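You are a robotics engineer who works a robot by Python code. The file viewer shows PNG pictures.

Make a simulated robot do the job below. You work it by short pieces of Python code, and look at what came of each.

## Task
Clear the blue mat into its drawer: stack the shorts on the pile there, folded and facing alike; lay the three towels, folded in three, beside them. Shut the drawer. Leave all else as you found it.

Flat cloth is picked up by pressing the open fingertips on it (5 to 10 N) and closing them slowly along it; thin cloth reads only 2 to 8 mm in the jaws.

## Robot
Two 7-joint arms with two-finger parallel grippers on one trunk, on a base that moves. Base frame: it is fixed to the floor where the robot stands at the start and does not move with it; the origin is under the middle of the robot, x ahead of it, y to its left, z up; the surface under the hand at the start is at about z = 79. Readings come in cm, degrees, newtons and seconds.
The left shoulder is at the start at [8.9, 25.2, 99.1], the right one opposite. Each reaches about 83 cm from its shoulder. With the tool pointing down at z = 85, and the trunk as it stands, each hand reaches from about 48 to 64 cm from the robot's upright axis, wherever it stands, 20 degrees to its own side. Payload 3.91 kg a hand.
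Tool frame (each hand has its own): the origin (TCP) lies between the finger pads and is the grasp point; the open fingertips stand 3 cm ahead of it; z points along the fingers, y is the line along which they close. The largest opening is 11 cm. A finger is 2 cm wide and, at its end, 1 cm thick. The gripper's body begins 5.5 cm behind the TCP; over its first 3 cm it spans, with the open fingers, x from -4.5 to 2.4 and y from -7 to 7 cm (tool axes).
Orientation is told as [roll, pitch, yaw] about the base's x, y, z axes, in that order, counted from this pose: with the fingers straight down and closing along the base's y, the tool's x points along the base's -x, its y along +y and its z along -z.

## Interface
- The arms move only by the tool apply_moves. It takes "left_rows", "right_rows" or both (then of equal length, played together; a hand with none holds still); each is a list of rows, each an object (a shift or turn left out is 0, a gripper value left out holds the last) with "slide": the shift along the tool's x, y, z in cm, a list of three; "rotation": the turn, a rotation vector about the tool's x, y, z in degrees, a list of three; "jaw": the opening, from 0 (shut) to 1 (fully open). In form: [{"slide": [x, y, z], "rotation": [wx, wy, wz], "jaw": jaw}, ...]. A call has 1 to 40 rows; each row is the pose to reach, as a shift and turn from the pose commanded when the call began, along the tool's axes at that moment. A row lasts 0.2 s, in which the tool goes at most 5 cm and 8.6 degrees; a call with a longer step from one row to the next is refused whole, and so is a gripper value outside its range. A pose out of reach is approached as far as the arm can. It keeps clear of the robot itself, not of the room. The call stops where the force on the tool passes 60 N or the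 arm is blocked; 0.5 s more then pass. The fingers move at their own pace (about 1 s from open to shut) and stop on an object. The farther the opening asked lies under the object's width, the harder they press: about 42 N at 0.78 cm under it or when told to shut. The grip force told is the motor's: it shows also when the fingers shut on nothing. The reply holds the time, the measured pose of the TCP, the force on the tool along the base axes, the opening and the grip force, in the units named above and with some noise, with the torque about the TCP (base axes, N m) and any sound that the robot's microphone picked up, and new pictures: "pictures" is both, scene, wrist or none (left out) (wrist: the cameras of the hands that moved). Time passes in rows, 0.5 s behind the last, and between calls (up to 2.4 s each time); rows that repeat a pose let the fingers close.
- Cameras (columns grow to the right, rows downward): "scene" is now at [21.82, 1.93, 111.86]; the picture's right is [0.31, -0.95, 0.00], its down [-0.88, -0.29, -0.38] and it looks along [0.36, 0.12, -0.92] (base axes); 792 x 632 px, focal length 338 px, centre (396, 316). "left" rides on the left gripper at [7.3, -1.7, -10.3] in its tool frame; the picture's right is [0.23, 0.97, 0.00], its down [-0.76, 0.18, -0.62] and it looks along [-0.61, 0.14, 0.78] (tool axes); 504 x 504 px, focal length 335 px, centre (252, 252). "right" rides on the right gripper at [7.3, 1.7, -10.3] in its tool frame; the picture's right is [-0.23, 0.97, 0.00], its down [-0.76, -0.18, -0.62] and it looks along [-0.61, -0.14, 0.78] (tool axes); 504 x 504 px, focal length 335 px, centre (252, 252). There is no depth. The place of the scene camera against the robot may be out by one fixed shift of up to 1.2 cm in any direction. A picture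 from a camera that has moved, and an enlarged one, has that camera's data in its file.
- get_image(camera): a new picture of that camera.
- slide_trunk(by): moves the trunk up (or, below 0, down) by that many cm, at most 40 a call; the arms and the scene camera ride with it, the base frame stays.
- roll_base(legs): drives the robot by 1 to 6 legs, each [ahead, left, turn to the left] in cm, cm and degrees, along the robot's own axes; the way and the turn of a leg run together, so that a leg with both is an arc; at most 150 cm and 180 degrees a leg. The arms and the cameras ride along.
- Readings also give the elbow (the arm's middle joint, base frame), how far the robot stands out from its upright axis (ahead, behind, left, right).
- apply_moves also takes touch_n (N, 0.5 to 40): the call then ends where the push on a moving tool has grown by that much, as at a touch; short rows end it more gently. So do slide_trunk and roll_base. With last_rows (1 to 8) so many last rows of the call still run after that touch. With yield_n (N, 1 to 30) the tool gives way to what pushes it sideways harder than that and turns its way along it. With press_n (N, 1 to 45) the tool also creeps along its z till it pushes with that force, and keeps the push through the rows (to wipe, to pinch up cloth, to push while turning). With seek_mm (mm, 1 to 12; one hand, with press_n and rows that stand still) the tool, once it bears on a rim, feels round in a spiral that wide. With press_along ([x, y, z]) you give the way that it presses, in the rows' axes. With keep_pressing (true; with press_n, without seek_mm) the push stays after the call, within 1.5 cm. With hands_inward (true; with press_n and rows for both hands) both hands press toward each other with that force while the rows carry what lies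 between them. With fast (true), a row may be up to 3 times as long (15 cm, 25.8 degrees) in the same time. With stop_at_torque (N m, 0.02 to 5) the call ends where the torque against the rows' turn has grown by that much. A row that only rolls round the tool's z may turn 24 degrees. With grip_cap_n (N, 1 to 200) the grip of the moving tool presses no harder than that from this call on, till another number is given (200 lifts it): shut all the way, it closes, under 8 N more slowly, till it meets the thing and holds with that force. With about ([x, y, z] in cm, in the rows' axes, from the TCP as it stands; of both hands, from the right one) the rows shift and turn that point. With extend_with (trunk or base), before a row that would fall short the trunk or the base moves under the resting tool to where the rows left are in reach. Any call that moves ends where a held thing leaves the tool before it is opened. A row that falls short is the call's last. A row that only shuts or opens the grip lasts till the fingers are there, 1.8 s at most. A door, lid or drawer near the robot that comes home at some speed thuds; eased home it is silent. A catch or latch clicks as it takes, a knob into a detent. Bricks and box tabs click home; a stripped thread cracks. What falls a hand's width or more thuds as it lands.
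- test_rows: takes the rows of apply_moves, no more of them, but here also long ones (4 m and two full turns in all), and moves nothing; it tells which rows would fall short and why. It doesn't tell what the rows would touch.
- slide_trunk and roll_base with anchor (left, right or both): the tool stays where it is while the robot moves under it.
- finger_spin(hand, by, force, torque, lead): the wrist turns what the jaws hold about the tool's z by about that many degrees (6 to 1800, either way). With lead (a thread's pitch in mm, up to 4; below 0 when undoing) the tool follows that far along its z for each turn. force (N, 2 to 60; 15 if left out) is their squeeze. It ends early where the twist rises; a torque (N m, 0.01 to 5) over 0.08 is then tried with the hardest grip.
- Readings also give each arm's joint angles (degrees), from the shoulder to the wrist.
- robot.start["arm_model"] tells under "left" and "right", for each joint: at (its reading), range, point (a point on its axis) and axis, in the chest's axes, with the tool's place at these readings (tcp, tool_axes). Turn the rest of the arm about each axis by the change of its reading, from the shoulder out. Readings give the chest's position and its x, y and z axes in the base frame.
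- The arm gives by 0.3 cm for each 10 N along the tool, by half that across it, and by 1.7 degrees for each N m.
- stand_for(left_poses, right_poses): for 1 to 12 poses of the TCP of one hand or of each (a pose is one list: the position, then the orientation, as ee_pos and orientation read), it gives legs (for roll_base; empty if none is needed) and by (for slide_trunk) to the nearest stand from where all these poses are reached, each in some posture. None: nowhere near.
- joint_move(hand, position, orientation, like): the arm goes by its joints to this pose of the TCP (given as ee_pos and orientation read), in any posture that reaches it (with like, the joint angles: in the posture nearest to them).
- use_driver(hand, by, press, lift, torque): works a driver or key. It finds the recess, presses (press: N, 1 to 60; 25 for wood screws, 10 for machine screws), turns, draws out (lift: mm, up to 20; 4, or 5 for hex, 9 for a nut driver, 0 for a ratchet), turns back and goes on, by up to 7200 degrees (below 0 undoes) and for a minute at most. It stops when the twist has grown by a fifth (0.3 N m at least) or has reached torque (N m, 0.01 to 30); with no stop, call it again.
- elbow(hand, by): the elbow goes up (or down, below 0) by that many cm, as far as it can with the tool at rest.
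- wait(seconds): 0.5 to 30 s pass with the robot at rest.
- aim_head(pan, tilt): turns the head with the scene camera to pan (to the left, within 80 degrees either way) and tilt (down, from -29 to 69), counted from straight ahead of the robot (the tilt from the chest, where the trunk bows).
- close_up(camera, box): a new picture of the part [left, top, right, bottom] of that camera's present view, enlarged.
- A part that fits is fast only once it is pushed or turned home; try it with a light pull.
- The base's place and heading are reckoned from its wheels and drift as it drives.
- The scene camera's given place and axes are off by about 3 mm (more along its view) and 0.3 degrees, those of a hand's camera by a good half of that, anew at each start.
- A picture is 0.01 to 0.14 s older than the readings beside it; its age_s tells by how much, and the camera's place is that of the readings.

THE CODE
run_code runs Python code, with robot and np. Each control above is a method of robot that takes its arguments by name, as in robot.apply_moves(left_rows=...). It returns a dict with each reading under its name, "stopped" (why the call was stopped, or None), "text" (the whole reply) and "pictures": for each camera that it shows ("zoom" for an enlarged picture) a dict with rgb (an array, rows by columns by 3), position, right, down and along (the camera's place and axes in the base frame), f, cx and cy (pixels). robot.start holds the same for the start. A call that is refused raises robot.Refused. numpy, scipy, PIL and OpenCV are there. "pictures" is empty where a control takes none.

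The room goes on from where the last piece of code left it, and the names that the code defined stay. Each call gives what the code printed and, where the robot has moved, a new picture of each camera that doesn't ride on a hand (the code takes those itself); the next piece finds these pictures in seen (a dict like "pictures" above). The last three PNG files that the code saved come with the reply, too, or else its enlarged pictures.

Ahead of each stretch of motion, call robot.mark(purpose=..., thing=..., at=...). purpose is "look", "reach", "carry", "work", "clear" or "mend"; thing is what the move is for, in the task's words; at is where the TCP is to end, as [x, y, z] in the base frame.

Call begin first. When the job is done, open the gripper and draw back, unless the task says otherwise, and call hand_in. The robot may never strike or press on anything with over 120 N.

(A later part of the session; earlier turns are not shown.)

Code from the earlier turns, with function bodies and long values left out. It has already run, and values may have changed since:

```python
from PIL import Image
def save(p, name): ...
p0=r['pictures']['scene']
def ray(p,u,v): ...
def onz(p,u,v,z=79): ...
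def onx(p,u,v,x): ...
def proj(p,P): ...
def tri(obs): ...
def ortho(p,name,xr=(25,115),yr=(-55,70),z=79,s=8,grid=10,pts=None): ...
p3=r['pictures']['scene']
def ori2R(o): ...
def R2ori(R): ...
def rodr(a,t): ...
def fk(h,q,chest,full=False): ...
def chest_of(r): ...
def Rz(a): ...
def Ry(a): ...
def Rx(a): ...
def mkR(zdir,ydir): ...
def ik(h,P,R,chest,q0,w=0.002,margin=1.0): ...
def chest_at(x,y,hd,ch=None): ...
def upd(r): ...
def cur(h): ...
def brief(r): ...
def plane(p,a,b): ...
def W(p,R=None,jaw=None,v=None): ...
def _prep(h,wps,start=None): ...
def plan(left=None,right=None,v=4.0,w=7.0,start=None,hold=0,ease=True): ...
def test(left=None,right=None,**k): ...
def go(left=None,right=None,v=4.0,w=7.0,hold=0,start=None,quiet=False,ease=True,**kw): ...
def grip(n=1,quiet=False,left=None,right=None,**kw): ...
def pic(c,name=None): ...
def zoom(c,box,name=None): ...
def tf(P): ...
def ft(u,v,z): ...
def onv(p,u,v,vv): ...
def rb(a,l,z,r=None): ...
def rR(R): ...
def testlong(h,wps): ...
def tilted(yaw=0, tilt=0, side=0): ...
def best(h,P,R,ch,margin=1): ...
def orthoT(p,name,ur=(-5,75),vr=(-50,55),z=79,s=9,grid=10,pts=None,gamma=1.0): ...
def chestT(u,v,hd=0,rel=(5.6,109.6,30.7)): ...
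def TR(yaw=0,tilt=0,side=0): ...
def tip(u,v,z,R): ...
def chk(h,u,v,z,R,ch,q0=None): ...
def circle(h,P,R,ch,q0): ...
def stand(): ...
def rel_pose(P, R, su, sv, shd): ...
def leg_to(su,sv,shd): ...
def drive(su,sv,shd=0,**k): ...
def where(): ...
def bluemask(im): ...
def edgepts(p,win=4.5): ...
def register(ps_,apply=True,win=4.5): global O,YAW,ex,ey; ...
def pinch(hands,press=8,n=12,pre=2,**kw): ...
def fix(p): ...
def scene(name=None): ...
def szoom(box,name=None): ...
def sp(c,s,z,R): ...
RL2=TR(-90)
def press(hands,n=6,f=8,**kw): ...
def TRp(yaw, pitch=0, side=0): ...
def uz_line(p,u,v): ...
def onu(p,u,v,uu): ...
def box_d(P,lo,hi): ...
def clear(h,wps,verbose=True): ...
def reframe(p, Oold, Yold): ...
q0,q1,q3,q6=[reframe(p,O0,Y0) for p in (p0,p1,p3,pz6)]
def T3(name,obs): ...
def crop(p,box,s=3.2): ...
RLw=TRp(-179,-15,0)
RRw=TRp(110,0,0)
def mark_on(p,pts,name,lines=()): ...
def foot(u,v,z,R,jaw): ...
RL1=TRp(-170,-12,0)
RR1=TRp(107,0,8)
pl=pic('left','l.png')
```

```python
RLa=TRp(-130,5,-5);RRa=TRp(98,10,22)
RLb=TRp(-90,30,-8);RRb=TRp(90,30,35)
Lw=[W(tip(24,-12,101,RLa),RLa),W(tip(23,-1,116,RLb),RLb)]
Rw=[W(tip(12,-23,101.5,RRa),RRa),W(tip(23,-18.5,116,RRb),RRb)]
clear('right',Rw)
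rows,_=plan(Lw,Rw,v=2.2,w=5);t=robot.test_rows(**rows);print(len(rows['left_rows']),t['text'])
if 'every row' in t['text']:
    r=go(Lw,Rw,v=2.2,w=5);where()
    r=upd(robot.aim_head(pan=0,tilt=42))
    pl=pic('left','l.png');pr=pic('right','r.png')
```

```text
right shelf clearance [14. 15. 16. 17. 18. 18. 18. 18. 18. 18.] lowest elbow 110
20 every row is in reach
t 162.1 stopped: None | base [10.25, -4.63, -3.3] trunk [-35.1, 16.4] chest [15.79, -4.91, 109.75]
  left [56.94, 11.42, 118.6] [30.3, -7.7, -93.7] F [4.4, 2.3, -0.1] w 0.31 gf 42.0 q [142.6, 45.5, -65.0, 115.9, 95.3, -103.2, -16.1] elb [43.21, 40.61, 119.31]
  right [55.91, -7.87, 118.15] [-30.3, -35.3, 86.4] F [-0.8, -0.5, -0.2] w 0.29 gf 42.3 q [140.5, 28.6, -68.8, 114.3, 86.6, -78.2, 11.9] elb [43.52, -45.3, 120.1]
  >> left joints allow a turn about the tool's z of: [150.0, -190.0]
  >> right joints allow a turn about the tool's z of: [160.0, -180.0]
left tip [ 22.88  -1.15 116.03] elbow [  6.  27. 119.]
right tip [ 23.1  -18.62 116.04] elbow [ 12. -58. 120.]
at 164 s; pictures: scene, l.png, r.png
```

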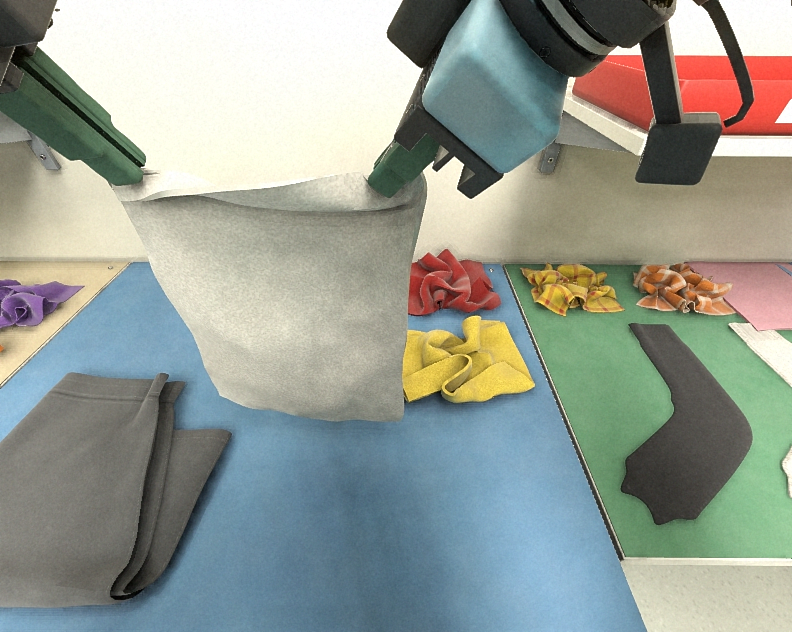

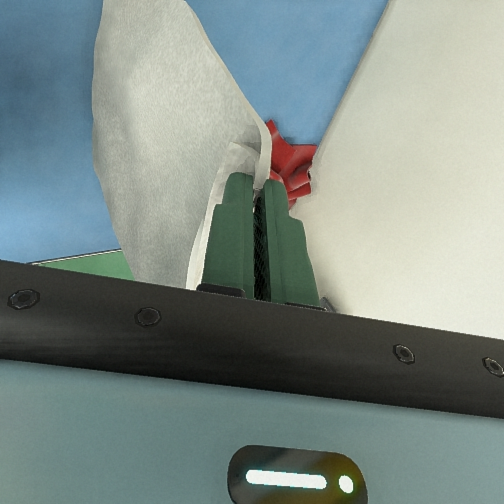

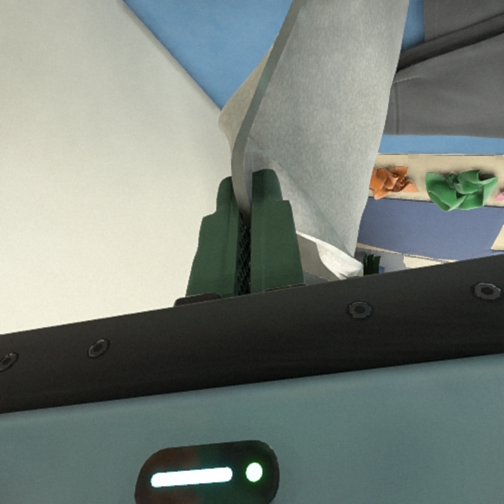

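```python
ps=scene();pz=szoom([90,130,450,440],'z.png')
for uu in (21,23,25,27):
    print(uu,[tf(onu(ps,*q,uu)).round(1) for q in ((220,396),(403,420),(112,186),(427,182),(300,418))])
pz2=szoom([95,150,255,230],'z2.png');pz3=szoom([300,140,440,240],'z3.png')
```

```text
21 [array([21. ,  1. , 91.5]), array([ 21. , -20.9,  86.4]), array([ 21. ,  -0.2, 116.5]), array([ 21. , -22.1, 116.9]), array([21. , -7.6, 86.7])]
23 [array([23. ,  2.8, 88.6]), array([ 23. , -20.9,  83.1]), array([ 23. ,   1.5, 115.8]), array([ 23. , -22.3, 116.1]), array([23. , -6.6, 83.4])]
25 [array([25. ,  4.6, 85.7]), array([ 25. , -21. ,  79.7]), array([ 25. ,   3.2, 115. ]), array([ 25. , -22.4, 115.4]), array([25. , -5.5, 80.1])]
27 [array([27. ,  6.4, 82.8]), array([ 27. , -21.1,  76.4]), array([ 27. ,   4.9, 114.2]), array([ 27. , -22.6, 114.6]), array([27. , -4.4, 76.8])]
at 165 s; pictures: z.png, z2.png, z3.png
```

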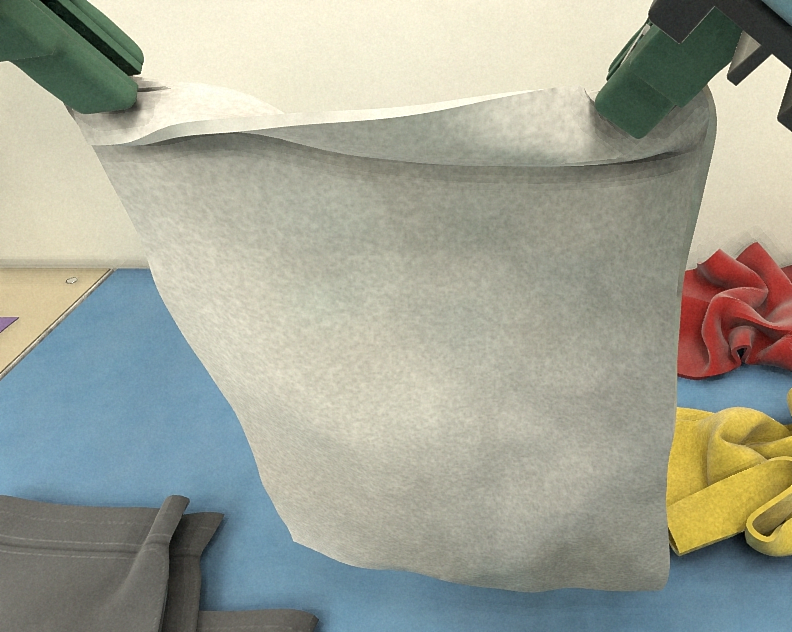

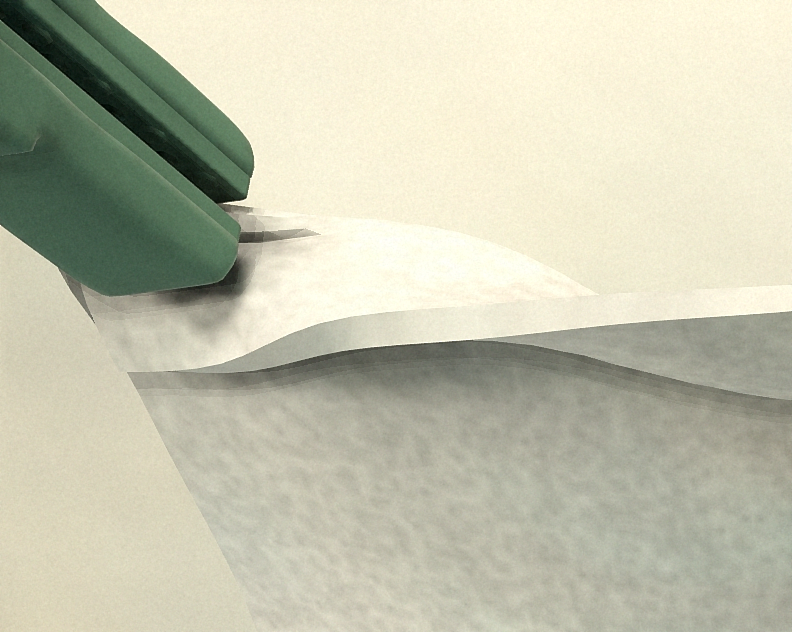

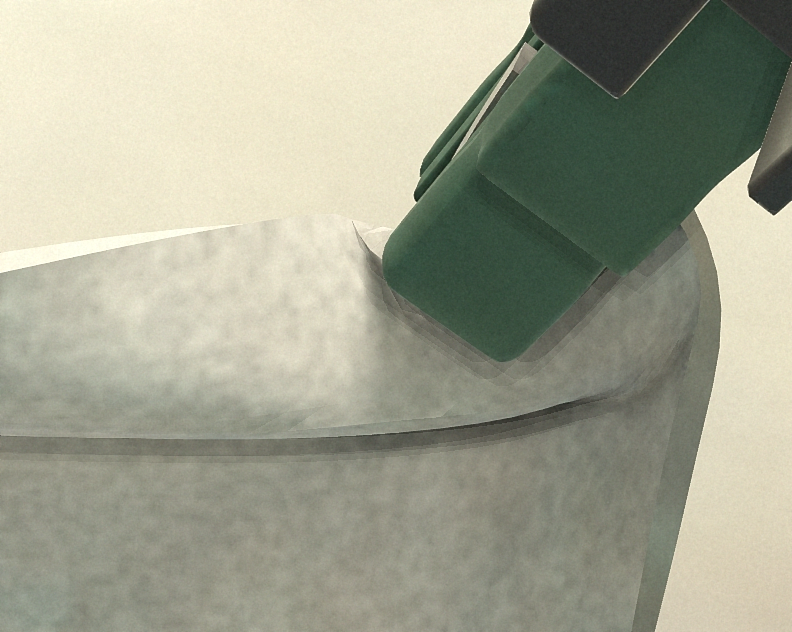

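```python
vl,vr=0.8,-17.2
pathL=[(29.5,112.5,25),(27.5,109,20),(18,99,5),(6.0,87.8,-15)]
pathR=[(29.5,115.3,20,45),(27.5,111.8,15,48),(18,101.8,5,50),(6.0,90.6,-5,50)]
Lw=[W(tip(u,vl,z,TRp(-90,pt,-8)),TRp(-90,pt,-8)) for u,z,pt in pathL]
Rw=[W(tip(u,vr,z,TRp(90,pt,sd)),TRp(90,pt,sd)) for u,z,pt,sd in pathR]
clear('right',Rw)
rows,_=plan(Lw,Rw,v=1.6,w=5);t=robot.test_rows(**rows);print(len(rows['left_rows']),t['text'])
if 'every row' in t['text']:
    r=go(Lw,Rw,v=1.6,w=5);where()
    r=upd(robot.aim_head(pan=0,tilt=55));ps=scene()
    pl=pic('left','l.png');pr=pic('right','r.png')
    orthoT(ps,'o.png',z=79.4,ur=(-5,40),vr=(-35,15),s=14,grid=5)
```

```text
right shelf clearance [17. 14. 12. 12. 13. 15. 16. 17. 19. 21. 23. 24.] lowest elbow 99
27 every row is in reach
t 170.4 stopped: None | base [10.25, -4.63, -3.3] trunk [-35.1, 16.4] chest [15.83, -4.9, 109.64]
  left [42.48, 14.21, 90.66] [-15.1, -8.4, -93.9] F [3.6, 2.3, 0.4] w 0.31 gf 41.8 q [111.0, 59.8, -78.8, 137.7, 105.4, -90.8, -13.4] elb [39.69, 46.19, 105.89]
  right [40.49, -6.17, 92.53] [5.6, -50.0, 86.0] F [0.1, -0.2, -1.0] w 0.29 gf 42.0 q [99.6, 40.7, -77.7, 140.7, 77.9, -50.9, 5.3] elb [40.41, -51.09, 99.4]
  >> left joints allow a turn about the tool's z of: [160.0, -190.0]
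  >> right joints allow a turn about the tool's z of: [170.0, -350.0]
left tip [ 5.97  0.62 87.79] elbow [  2.  33. 106.]
right tip [  5.81 -17.13  90.61] elbow [  9. -64.  99.]
at 172 s; pictures: scene, l.png, r.png, o.png
```

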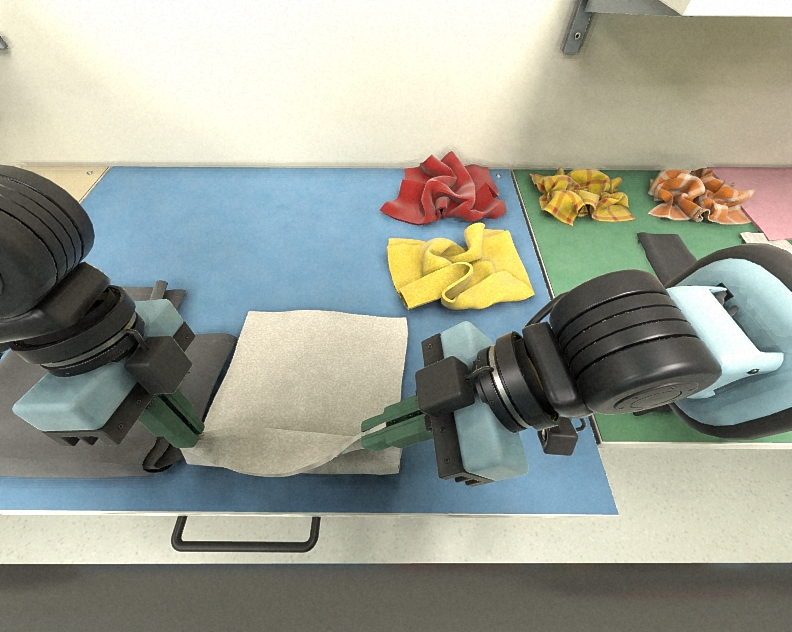

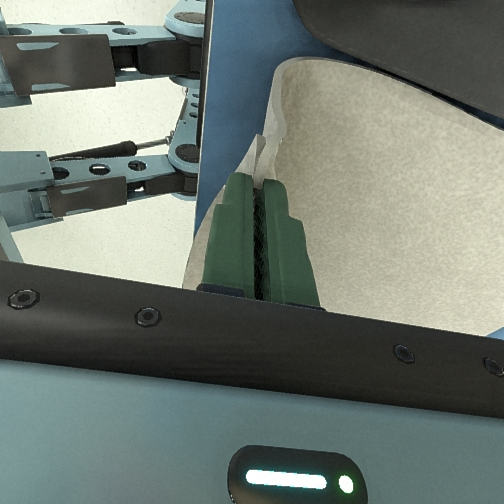

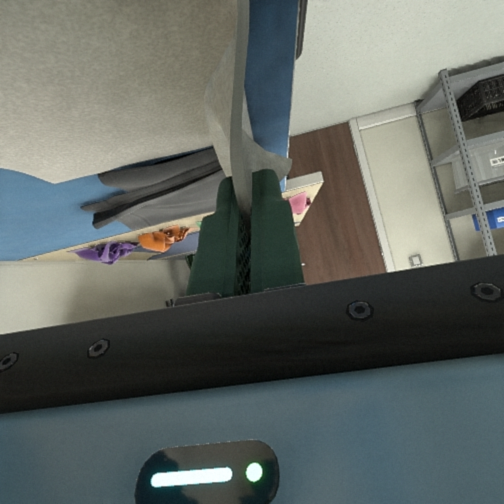

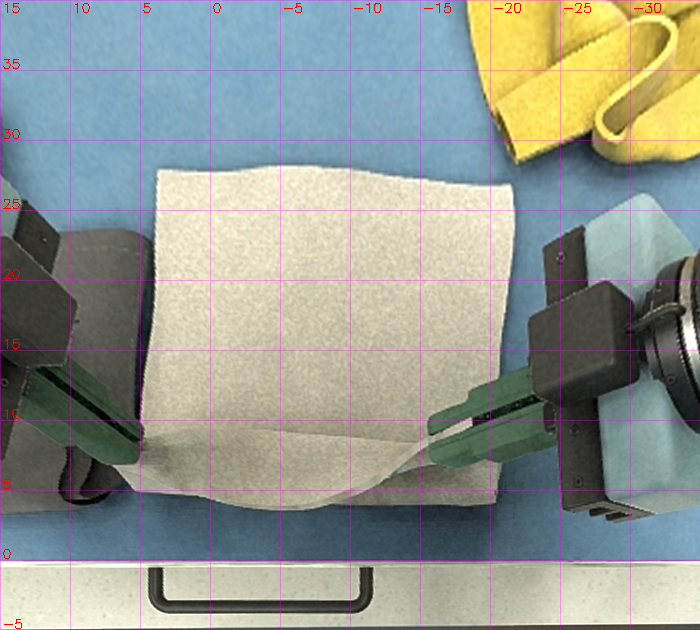

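```python
def lowest(w):
    pts=[[x,y,z] for x in (-4.5,2.4) for y in (-7,7) for z in (-5.5,-8.5)]+[[x,y,z] for x in (5.5,9.8) for y in (-4,4) for z in (-9.5,-13)]
    P=w['p']+np.array(pts)@w['R'].T;i=P[:,2].argmin();return tf(P[i]).round(1)
RLf=TRp(-90,-35,-8);RRf=TRp(20,0,48)
Lw=[W(tip(8.5,1.6,85.8,TRp(-90,-25,-8)),TRp(-90,-25,-8)),W(tip(12.2,2.0,81.3,RLf),RLf)]
Rw=[W(tip(9.5,-17.4,87.8,TRp(55,0,50)),TRp(55,0,50)),W(tip(13,-17.5,82.2,RRf),RRf)]
print([lowest(w) for w in Lw+Rw])
rows,_=plan(Lw,Rw,v=1.2,w=6);t=robot.test_rows(**rows);print(len(rows['left_rows']),t['text'])
if 'every row' in t['text'] and min(lowest(w)[2] for w in Lw+Rw)>80:
    r=go(Lw,Rw,v=1.2,w=6);where()
    ps=scene();pz=szoom([160,280,480,510],'z.png')
    pl=pic('left','l.png');pr=pic('right','r.png')
```

```text
[array([18.4,  4.6, 90.2]), array([22.8,  4.8, 83.9]), array([  7.2, -33.6,  87.9]), array([ 13.1, -28.8,  82.4])]
13 every row is in reach
t 174.6 stopped: None | base [10.25, -4.63, -3.3] trunk [-35.1, 16.4] chest [15.8, -4.91, 109.69]
  left [49.68, 15.08, 83.7] [-34.7, -8.0, -93.4] F [3.4, 0.3, 0.5] w 0.29 gf 41.6 q [104.2, 49.4, -85.3, 107.3, 110.8, -98.2, -33.4] elb [43.39, 42.11, 102.09]
  right [47.24, -6.91, 84.27] [46.2, -14.8, 10.0] F [-0.7, 1.5, -0.5] w 0.29 gf 42.4 q [86.3, 39.7, -75.9, 127.5, 70.8, -50.8, 60.8] elb [37.88, -50.51, 93.79]
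  >> left joints allow a turn about the tool's z of: [140.0, -210.0]
  >> right joints allow a turn about the tool's z of: [150.0, -360.0]
left tip [12.18  2.03 81.26] elbow [  6.  29. 102.]
right tip [ 12.88 -17.49  82.26] elbow [  6. -64.  94.]
at 175 s; pictures: scene, z.png, l.png, r.png
```

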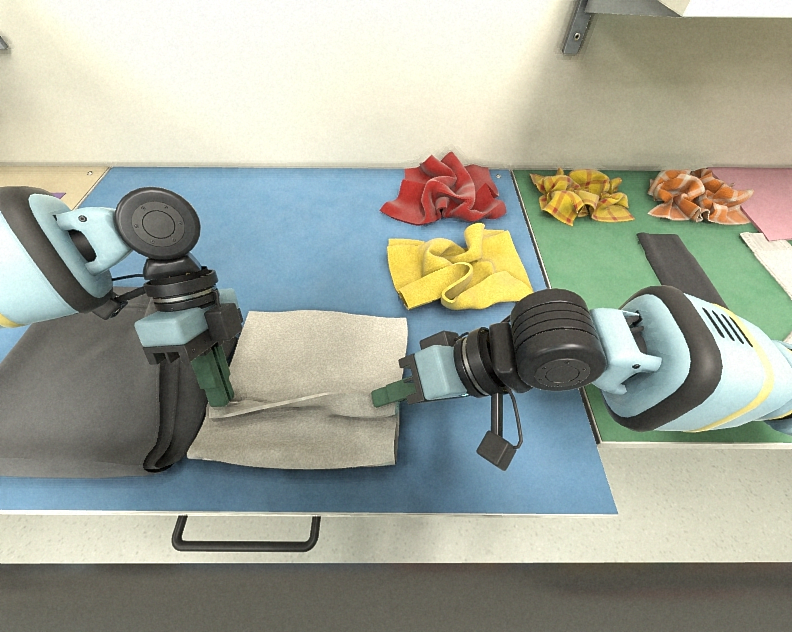

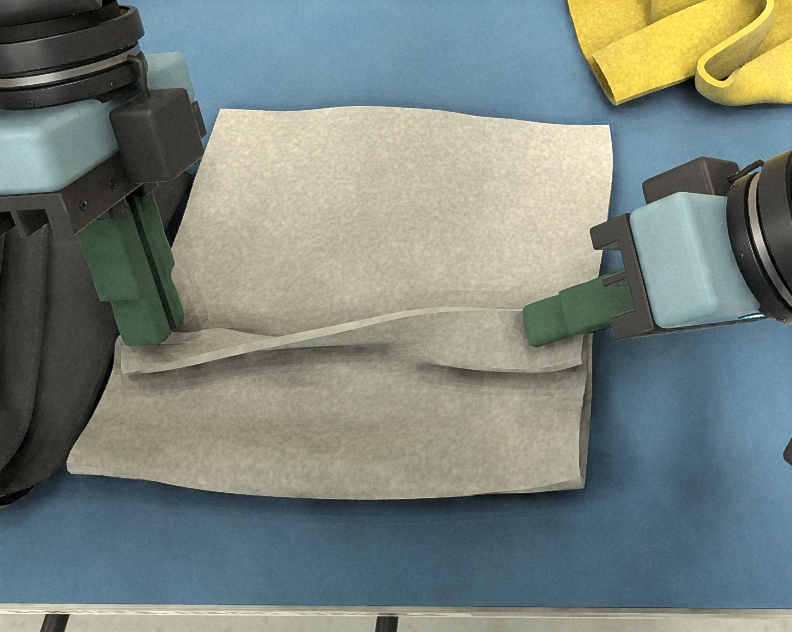

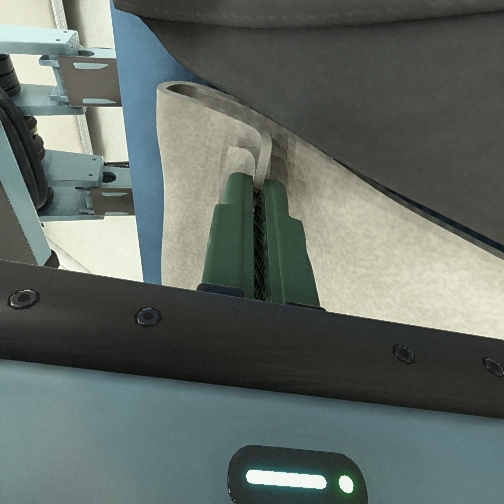

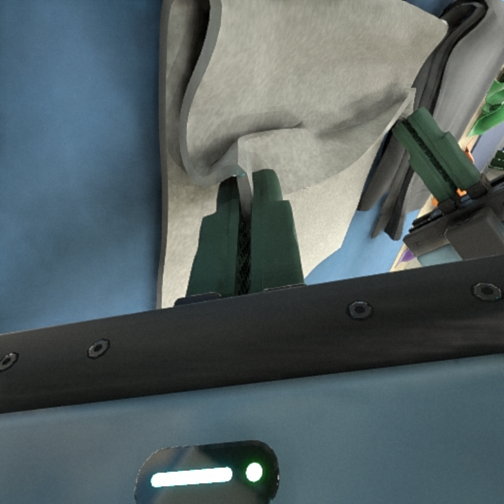

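```python
robot.mark(purpose='clear', thing='white towel', at=list(tip(25,1,86,RL2)))
RRg=TRp(25,0,45)
Lw=[W(tip(12.8,2.0,81.3,RLf),RLf,0.0,v=0.6),W(tip(14.2,2.0,81.6,RLf),RLf,0.25,v=0.45),W(tip(18,2,83.5,TRp(-90,-25,-5)),TRp(-90,-25,-5),0.3,v=1.5),W(tip(24.5,1.5,86,TRp(-90,0,0)),TRp(-90,0,0),0.4)]
Rw=[W(tip(13.8,-17.5,82.2,RRf),RRf,0.0,v=0.6),W(tip(14.2,-17.9,82.4,RRf),RRf,0.13,v=0.45),W(tip(16.5,-22,85.5,RRg),RRg,0.16,v=1.5),W(tip(24,-19.5,87,TRp(90,0,0)),TRp(90,0,0),0.4)]
print([lowest(w) for w in Lw+Rw])
rows,_=plan(Lw,Rw,v=2.5);t=robot.test_rows(**rows);print(len(rows['left_rows']),t['text'])
if 'every row' in t['text']:
    r=go(Lw,Rw,v=2.5);where()
    ps=scene();pz=szoom([160,280,480,510],'z.png')
    pl=pic('left');pr=pic('right')
    orthoT(pz,'o.png',z=79.6,ur=(-2,32),vr=(-28,12),s=18,grid=2)
    a=orthoT(pl,None,ur=(10,34),vr=(-12,12),z=79.4,s=20,grid=2);b=orthoT(pr,None,ur=(10,34),vr=(-28,-4),z=79.4,s=20,grid=2)
    Image.fromarray(np.hstack([a,b])).save('h.png')
```

```text
[array([23.4,  4.8, 83.9]), array([24.8,  4.8, 84.2]), array([27.9,  4.8, 88. ]), array([17.5, -3. , 94.5]), array([ 13.9, -28.8,  82.4]), array([ 14.3, -29.2,  82.6]), array([ 17.3, -33.2,  86.3]), array([ 31. , -15. ,  95.5])]
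21 every row is in reach
t 179.4 stopped: None | base [10.25, -4.63, -3.3] trunk [-35.1, 16.4] chest [15.81, -4.91, 109.69]
  left [60.33, 13.49, 88.95] [-0.1, 0.4, -94.1] F [3.9, 2.6, -0.1] w 4.32 gf 0.0 q [114.7, 45.8, -83.6, 109.5, 86.6, -93.7, -27.3] elb [45.5, 40.39, 106.39]
  right [58.46, -7.47, 89.94] [0.1, 0.1, 86.1] F [-0.3, 0.2, -0.2] w 4.39 gf 0.1 q [117.0, 12.9, -85.1, 93.7, 86.8, -94.4, -9.0] elb [48.73, -36.6, 106.79]
  >> left joints allow a turn about the tool's z of: [140.0, -200.0]
  >> right joints allow a turn about the tool's z of: [180.0, -160.0]
left tip [24.61  1.5  85.95] elbow [  8.  27. 106.]
right tip [ 24.1  -19.56  86.94] elbow [ 16. -49. 107.]
at 179 s; pictures: scene, z.png, o.png, h.png
```

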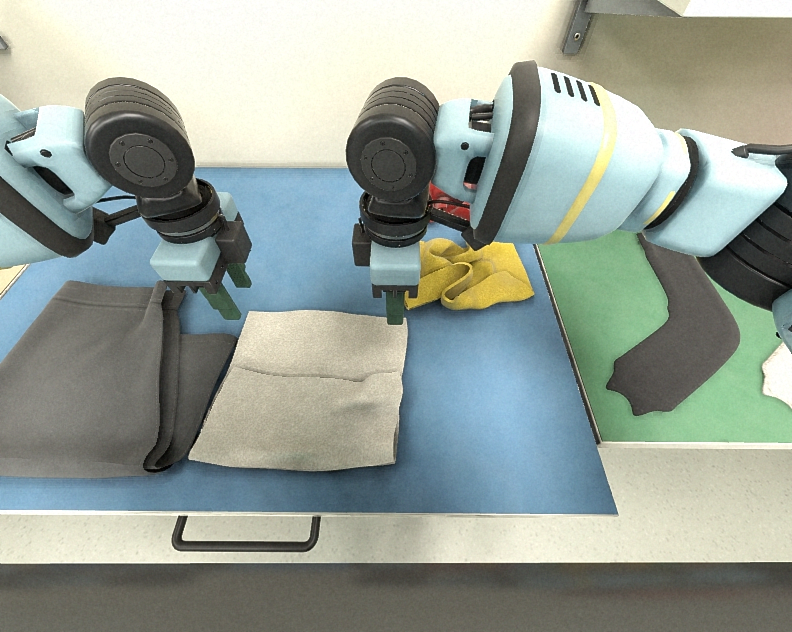

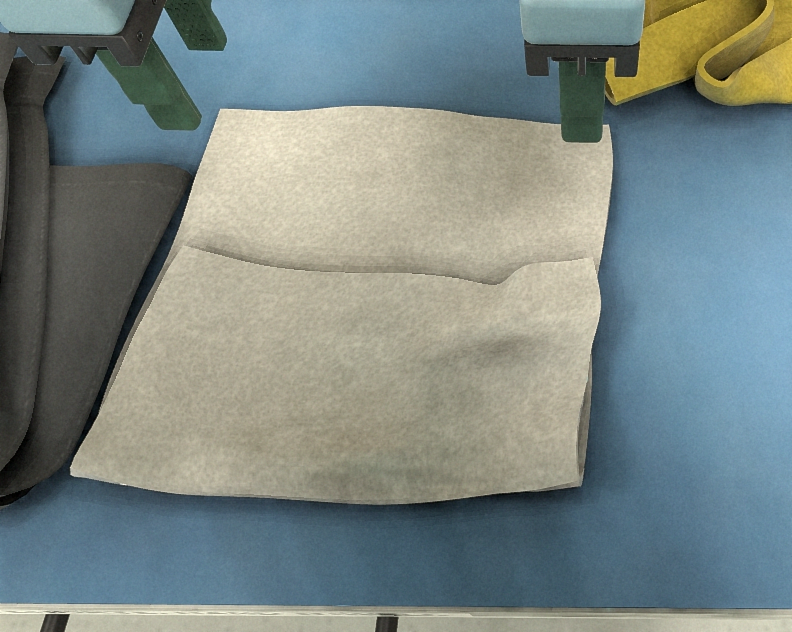

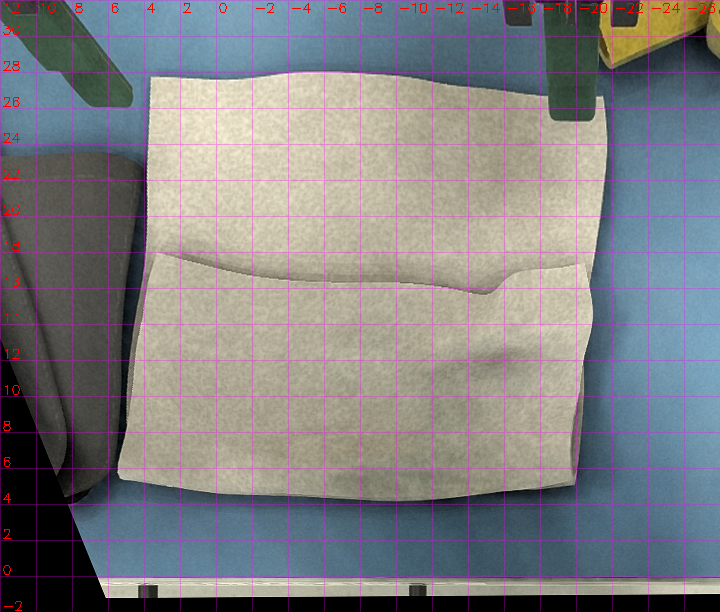

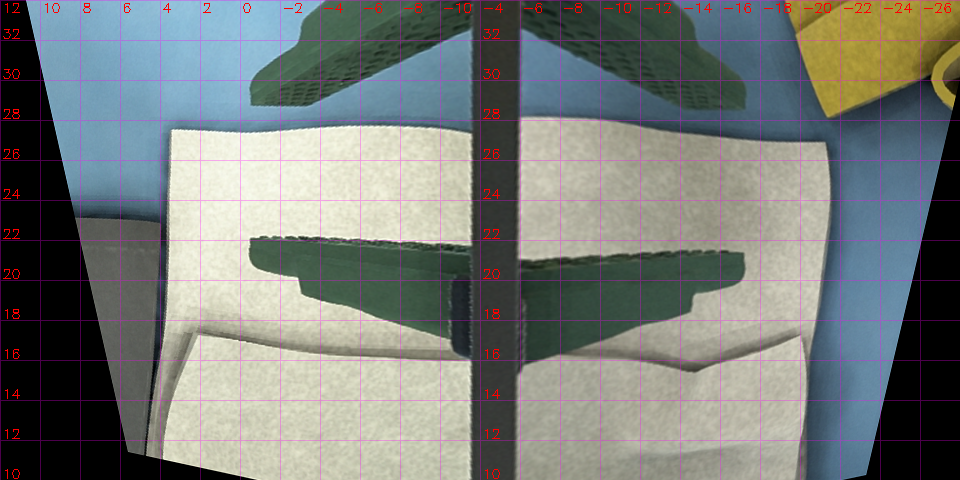

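```python
RL2=TRp(-90);RR2=TRp(90)
robot.mark(purpose='reach', thing='white towel', at=list(tip(24.9,1.4,79.3,RL2)))
r=go([W(tip(24.9,1.4,80.0,RL2),RL2,0.37)],[W(tip(24.25,-19.2,80.3,RR2),RR2,0.37)],v=2,quiet=True)
r=pinch(['left','right'],press=8,n=4,pre=5)
ps=scene();pl=pic('left','l.png');pr=pic('right','r.png')
orthoT(ps,'o.png',z=79.6,ur=(-2,32),vr=(-28,12),s=18,grid=2);
```

```text
t 184.8 stopped: None | base [10.25, -4.63, -3.3] trunk [-35.1, 16.4] chest [15.7, -4.94, 109.71]
  left [60.53, 13.25, 82.06] [0.0, -0.2, -93.5] F [3.5, 1.4, 7.9] w 0.38 gf 42.2 q [108.5, 45.1, -87.7, 107.3, 80.0, -86.3, -27.8] elb [45.3, 40.1, 103.39]
  right [58.49, -6.96, 82.67] [-0.3, -0.3, 86.6] F [0.7, 1.4, 7.8] w 0.41 gf 42.1 q [111.1, 12.1, -90.2, 91.8, 80.3, -87.8, -10.1] elb [48.42, -36.21, 103.11]
  >> left joints allow a turn about the tool's z of: [140.0, -200.0]
  >> right joints allow a turn about the tool's z of: [190.0, -160.0]
left tip [24.83  1.25 79.06] elbow [  8.  27. 103.]
right tip [ 24.12 -19.03  79.67] elbow [ 16. -49. 103.]
at 185 s; pictures: scene, l.png, r.png, o.png
```

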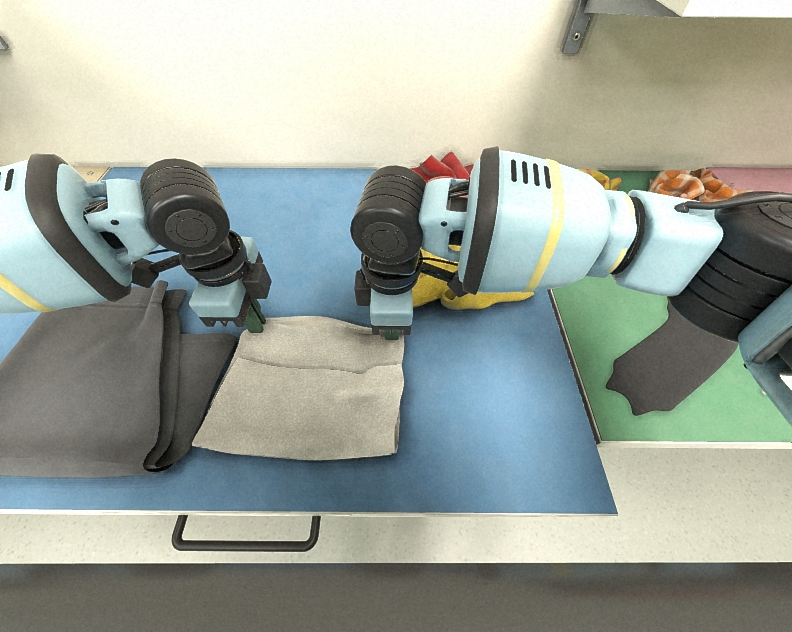

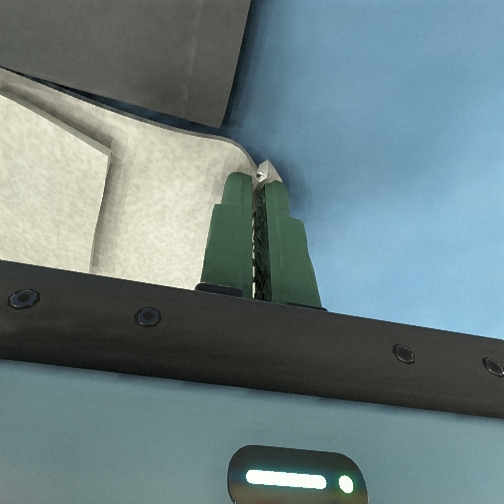

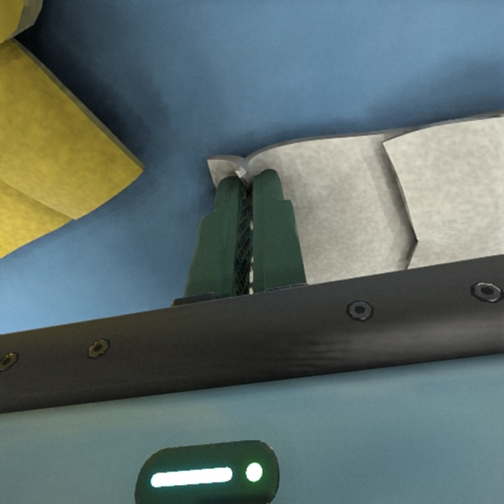

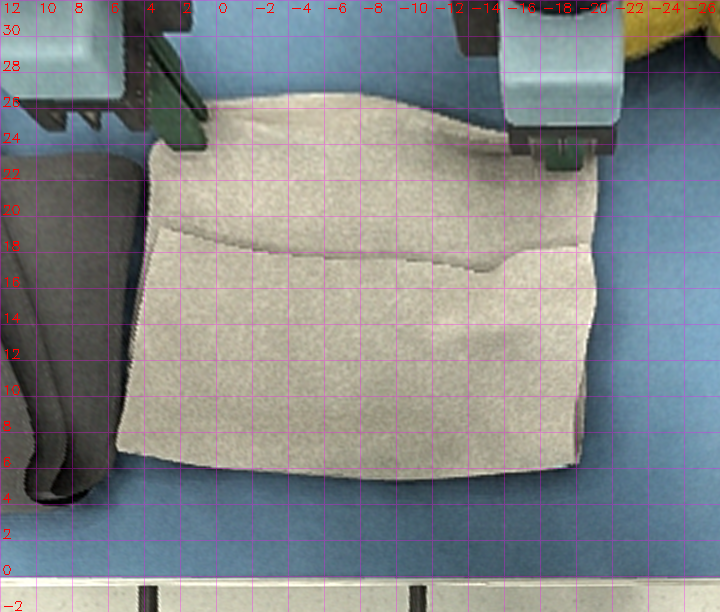

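```python
robot.mark(purpose='work', thing='white towel', at=list(tip(14.7,1.5,81.5,RL2)))
arc=[(-1.0,3.4,3),(-5,5.0,10),(-8.3,3.8,16),(-10.0,2.5,18)]
Lw=[W(tip(24.8+du,1.3+0.05*-du,79.1+dz,TRp(-90,pt)),TRp(-90,pt)) for du,dz,pt in arc]
Rw=[W(tip(24.1+du,-19.0+0.05*-du,79.6+dz,TRp(90,pt)),TRp(90,pt)) for du,dz,pt in arc]
rows,_=plan(Lw,Rw,v=1.2);t=robot.test_rows(**rows);print(len(rows['left_rows']),t['text'])
if 'every row' in t['text']:
    r=go(Lw,Rw,v=1.2);where()
    pl=pic('left','l.png');pr=pic('right','r.png')
```

```text
13 every row is in reach
t 187.9 stopped: None | base [10.25, -4.63, -3.3] trunk [-35.1, 16.4] chest [15.78, -4.92, 109.77]
  left [49.6, 14.56, 84.07] [17.8, 0.0, -93.7] F [3.9, 1.8, 0.5] w 0.36 gf 41.9 q [106.2, 58.0, -90.2, 142.9, 57.7, -87.1, -4.5] elb [40.1, 45.59, 103.71]
  right [47.74, -5.76, 84.63] [-17.4, 0.0, 86.1] F [0.3, 1.0, 0.1] w 0.41 gf 41.6 q [113.8, 10.9, -95.6, 121.7, 64.5, -94.2, 21.6] elb [48.72, -35.5, 104.5]
  >> left joints allow a turn about the tool's z of: [190.0, -200.0]
  >> right joints allow a turn about the tool's z of: [160.0, -200.0]
left tip [14.76  1.86 81.21] elbow [  2.  32. 104.]
right tip [ 14.2  -18.55  81.77] elbow [ 16. -48. 104.]
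at 188 s; pictures: scene, l.png, r.png
```

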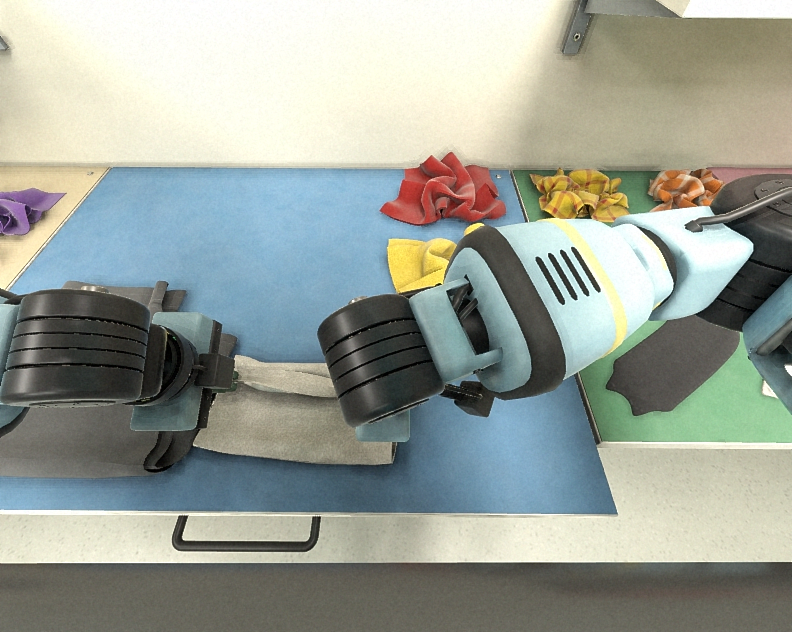

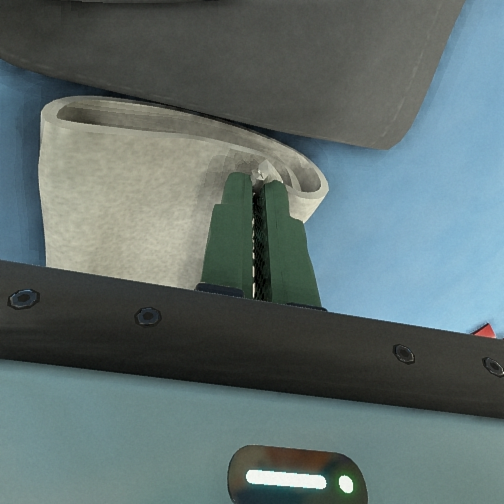

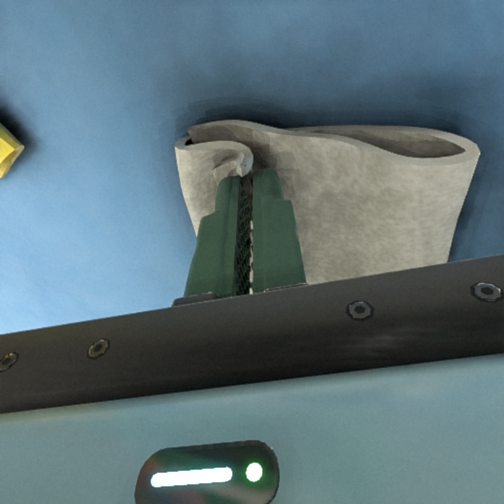

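```python
robot.mark(purpose='clear', thing='white towel', at=list(tip(25,5,92,RL2)))
Lw=[W(tip(13.0,1.9,81.3,TRp(-90,13)),TRp(-90,13),0.35,v=0.45),W(tip(9,2,81.8,TRp(-90,0)),TRp(-90,0),0.35,v=1.2),W(tip(9,3,87,TRp(-90,-3)),TRp(-90,-3),0.37),W(tip(26,2,92,TRp(-100,0)),TRp(-100,0),0.37)]
Rw=[W(tip(12.4,-18.5,81.9,TRp(90,13)),TRp(90,13),0.35,v=0.45),W(tip(8.4,-18.4,82.4,TRp(90,0)),TRp(90,0),0.35,v=1.2),W(tip(8.4,-21,87.5,TRp(90,-3)),TRp(90,-3),0.37),W(tip(20,-44,92,TRp(70,0,10)),TRp(70,0,10),0.37)]
rows,_=plan(Lw,Rw);t=robot.test_rows(**rows);print(len(rows['left_rows']),t['text'])
if 'every row' in t['text']:
    r=go(Lw,Rw);where()
    ps=scene();pz=szoom([160,300,460,510],'z.png')
    orthoT(pz,'o.png',z=80.2,ur=(-2,26),vr=(-28,12),s=18,grid=2)
    py=szoom([370,205,550,330],'zy.png')
```

```text
17 every row is in reach
t 191.7 stopped: None | base [10.25, -4.62, -3.3] trunk [-35.1, 16.4] chest [15.77, -4.89, 109.72]
  left [61.76, 14.03, 95.02] [0.0, -0.2, -103.6] F [4.2, 2.9, 0.2] w 4.08 gf 0.1 q [120.2, 45.0, -80.2, 105.6, 92.4, -99.1, -39.4] elb [45.91, 40.0, 108.99]
  right [52.67, -32.11, 95.04] [3.3, -9.4, 65.9] F [-0.6, -0.2, -0.4] w 4.1 gf 0.1 q [112.1, 60.1, -70.3, 120.3, 97.3, -94.0, -9.1] elb [33.3, -58.7, 106.9]
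  >> left joints allow a turn about the tool's z of: [130.0, -210.0]
  >> right joints allow a turn about the tool's z of: [180.0, -160.0]
left tip [26.01  2.1  92.02] elbow [  9.  27. 109.]
right tip [ 19.93 -44.    92.09] elbow [  2. -72. 107.]
at 192 s; pictures: scene, z.png, o.png, zy.png
```

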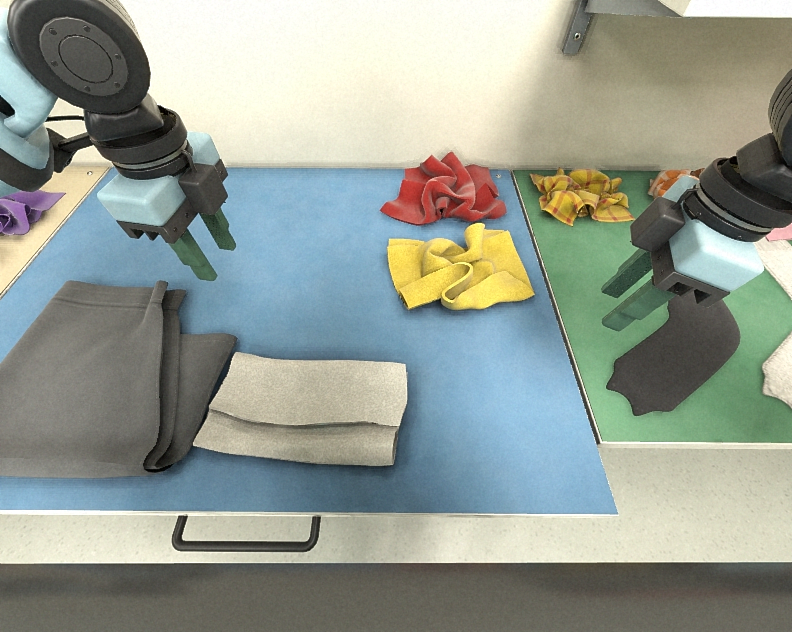

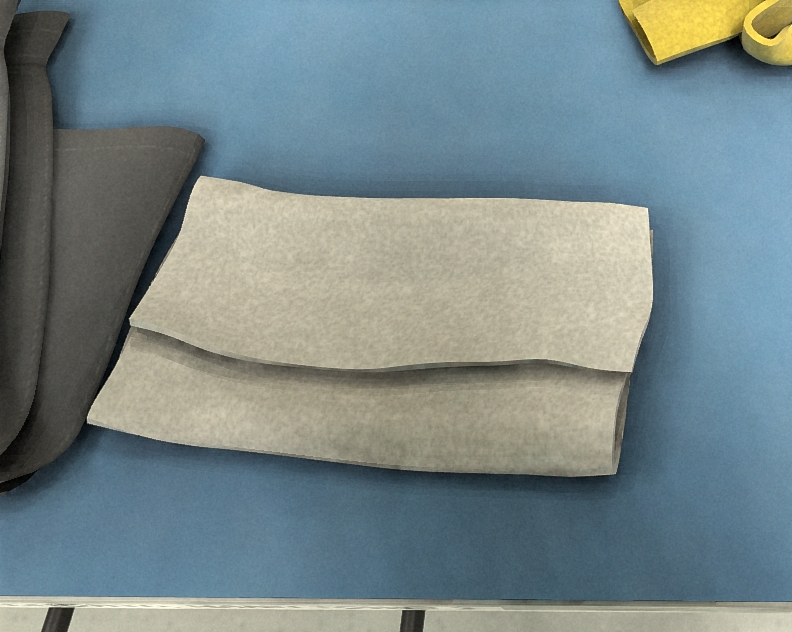

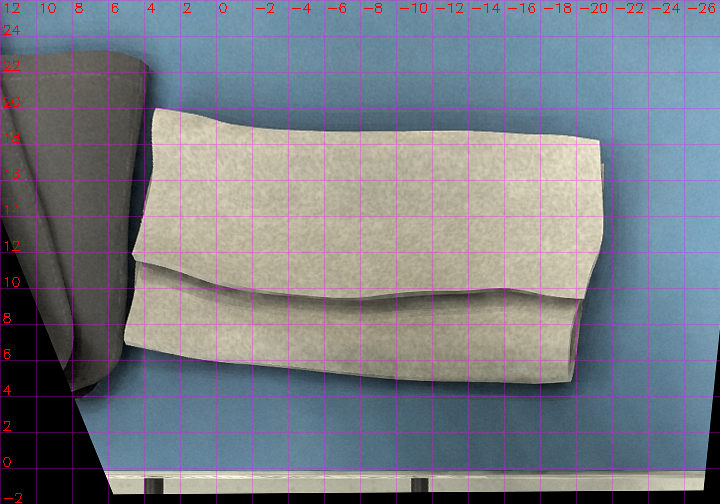

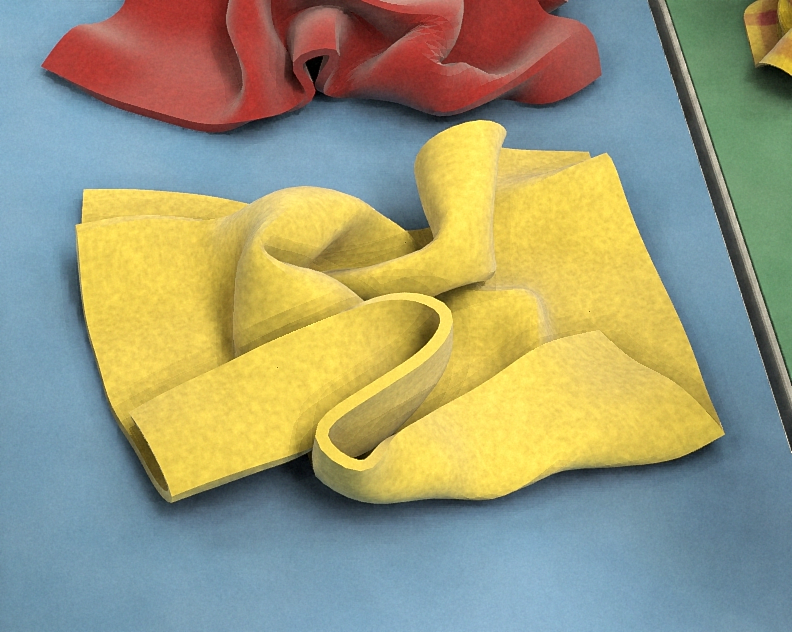

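```python
pl=pic('left','l.png');pr=pic('right','r.png')
a=crop(p0,[560,50,780,200],3.6);b=crop(p3,[120,170,330,310],3.77)
w=min(a.shape[1],b.shape[1]);Image.fromarray(np.vstack([a[:,:w],b[:,:w]])).save('a.png')
```

```text
at 192 s; pictures: l.png, r.png, a.png
```

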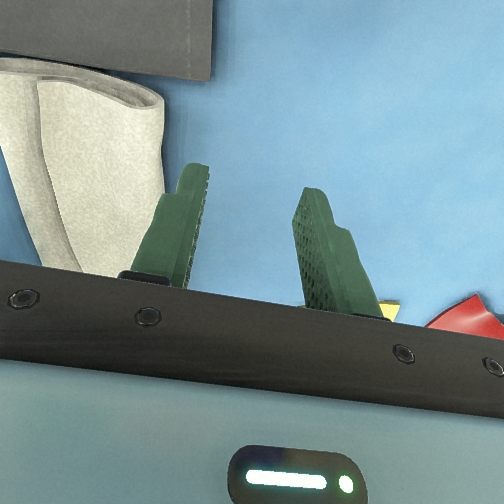

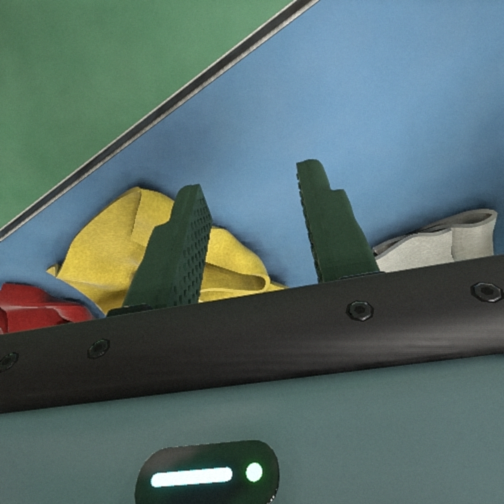

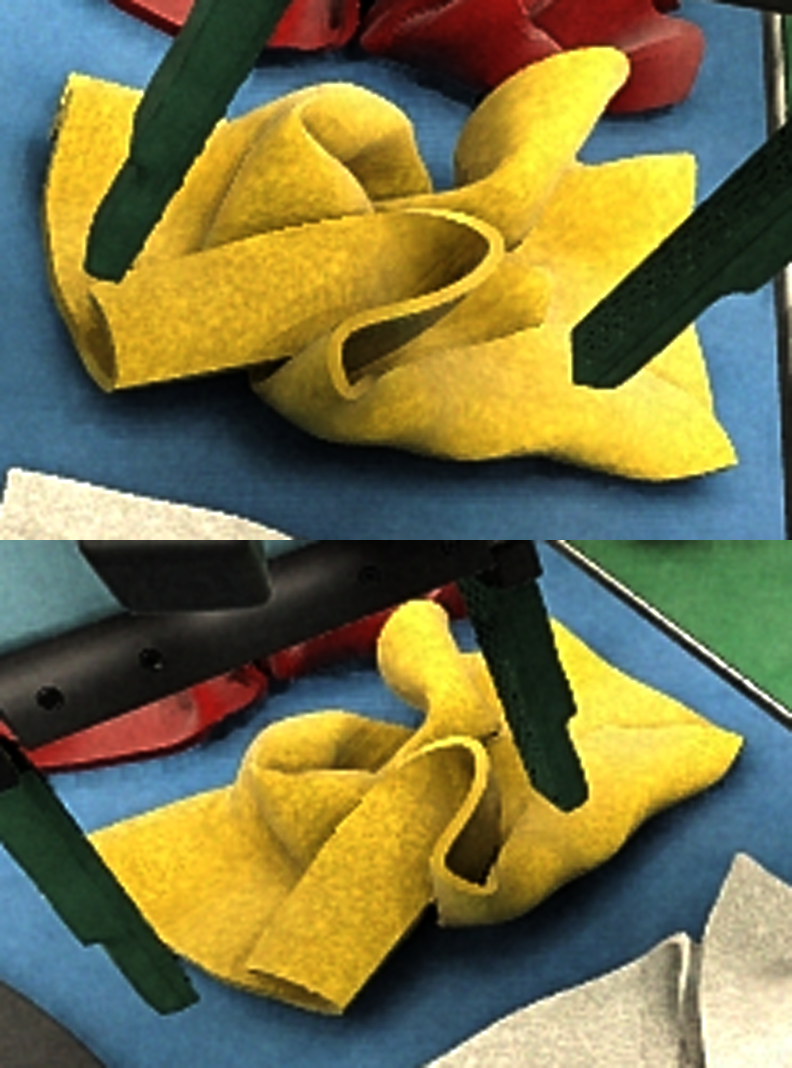

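```python
T3('NL',[(py,130,415),(q0,585,129),(q3,186.3,283.5)])
T3('NL fold',[(py,170,500),(q0,590.5,158),(q3,211,295.5)])
T3('flap top R',[(py,405,294),(q0,675,108.5),(q3,243,222)])
T3('FL',[(py,84,190),(q0,579.5,70.5),(pl,400,302)])
print(tf(onz(py,84,190,79.4)),tf(onz(py,77,227,80.5)))
orthoT(py,'o.png',z=79.5,ur=(22,52),vr=(-46,-12),s=22,grid=2);
```

```text
NL [ 31.2 -20.8  80.8] 9.1
NL fold [ 28.  -22.5  79.7] 15.1
flap top R [ 36.2 -31.3  82.6] 11.2
FL [ 44.5 -18.3  79.3] 7.2
[ 44.9  -18.47  79.4 ] [ 41.48 -18.26  80.5 ]
at 192 s; pictures: o.png
```

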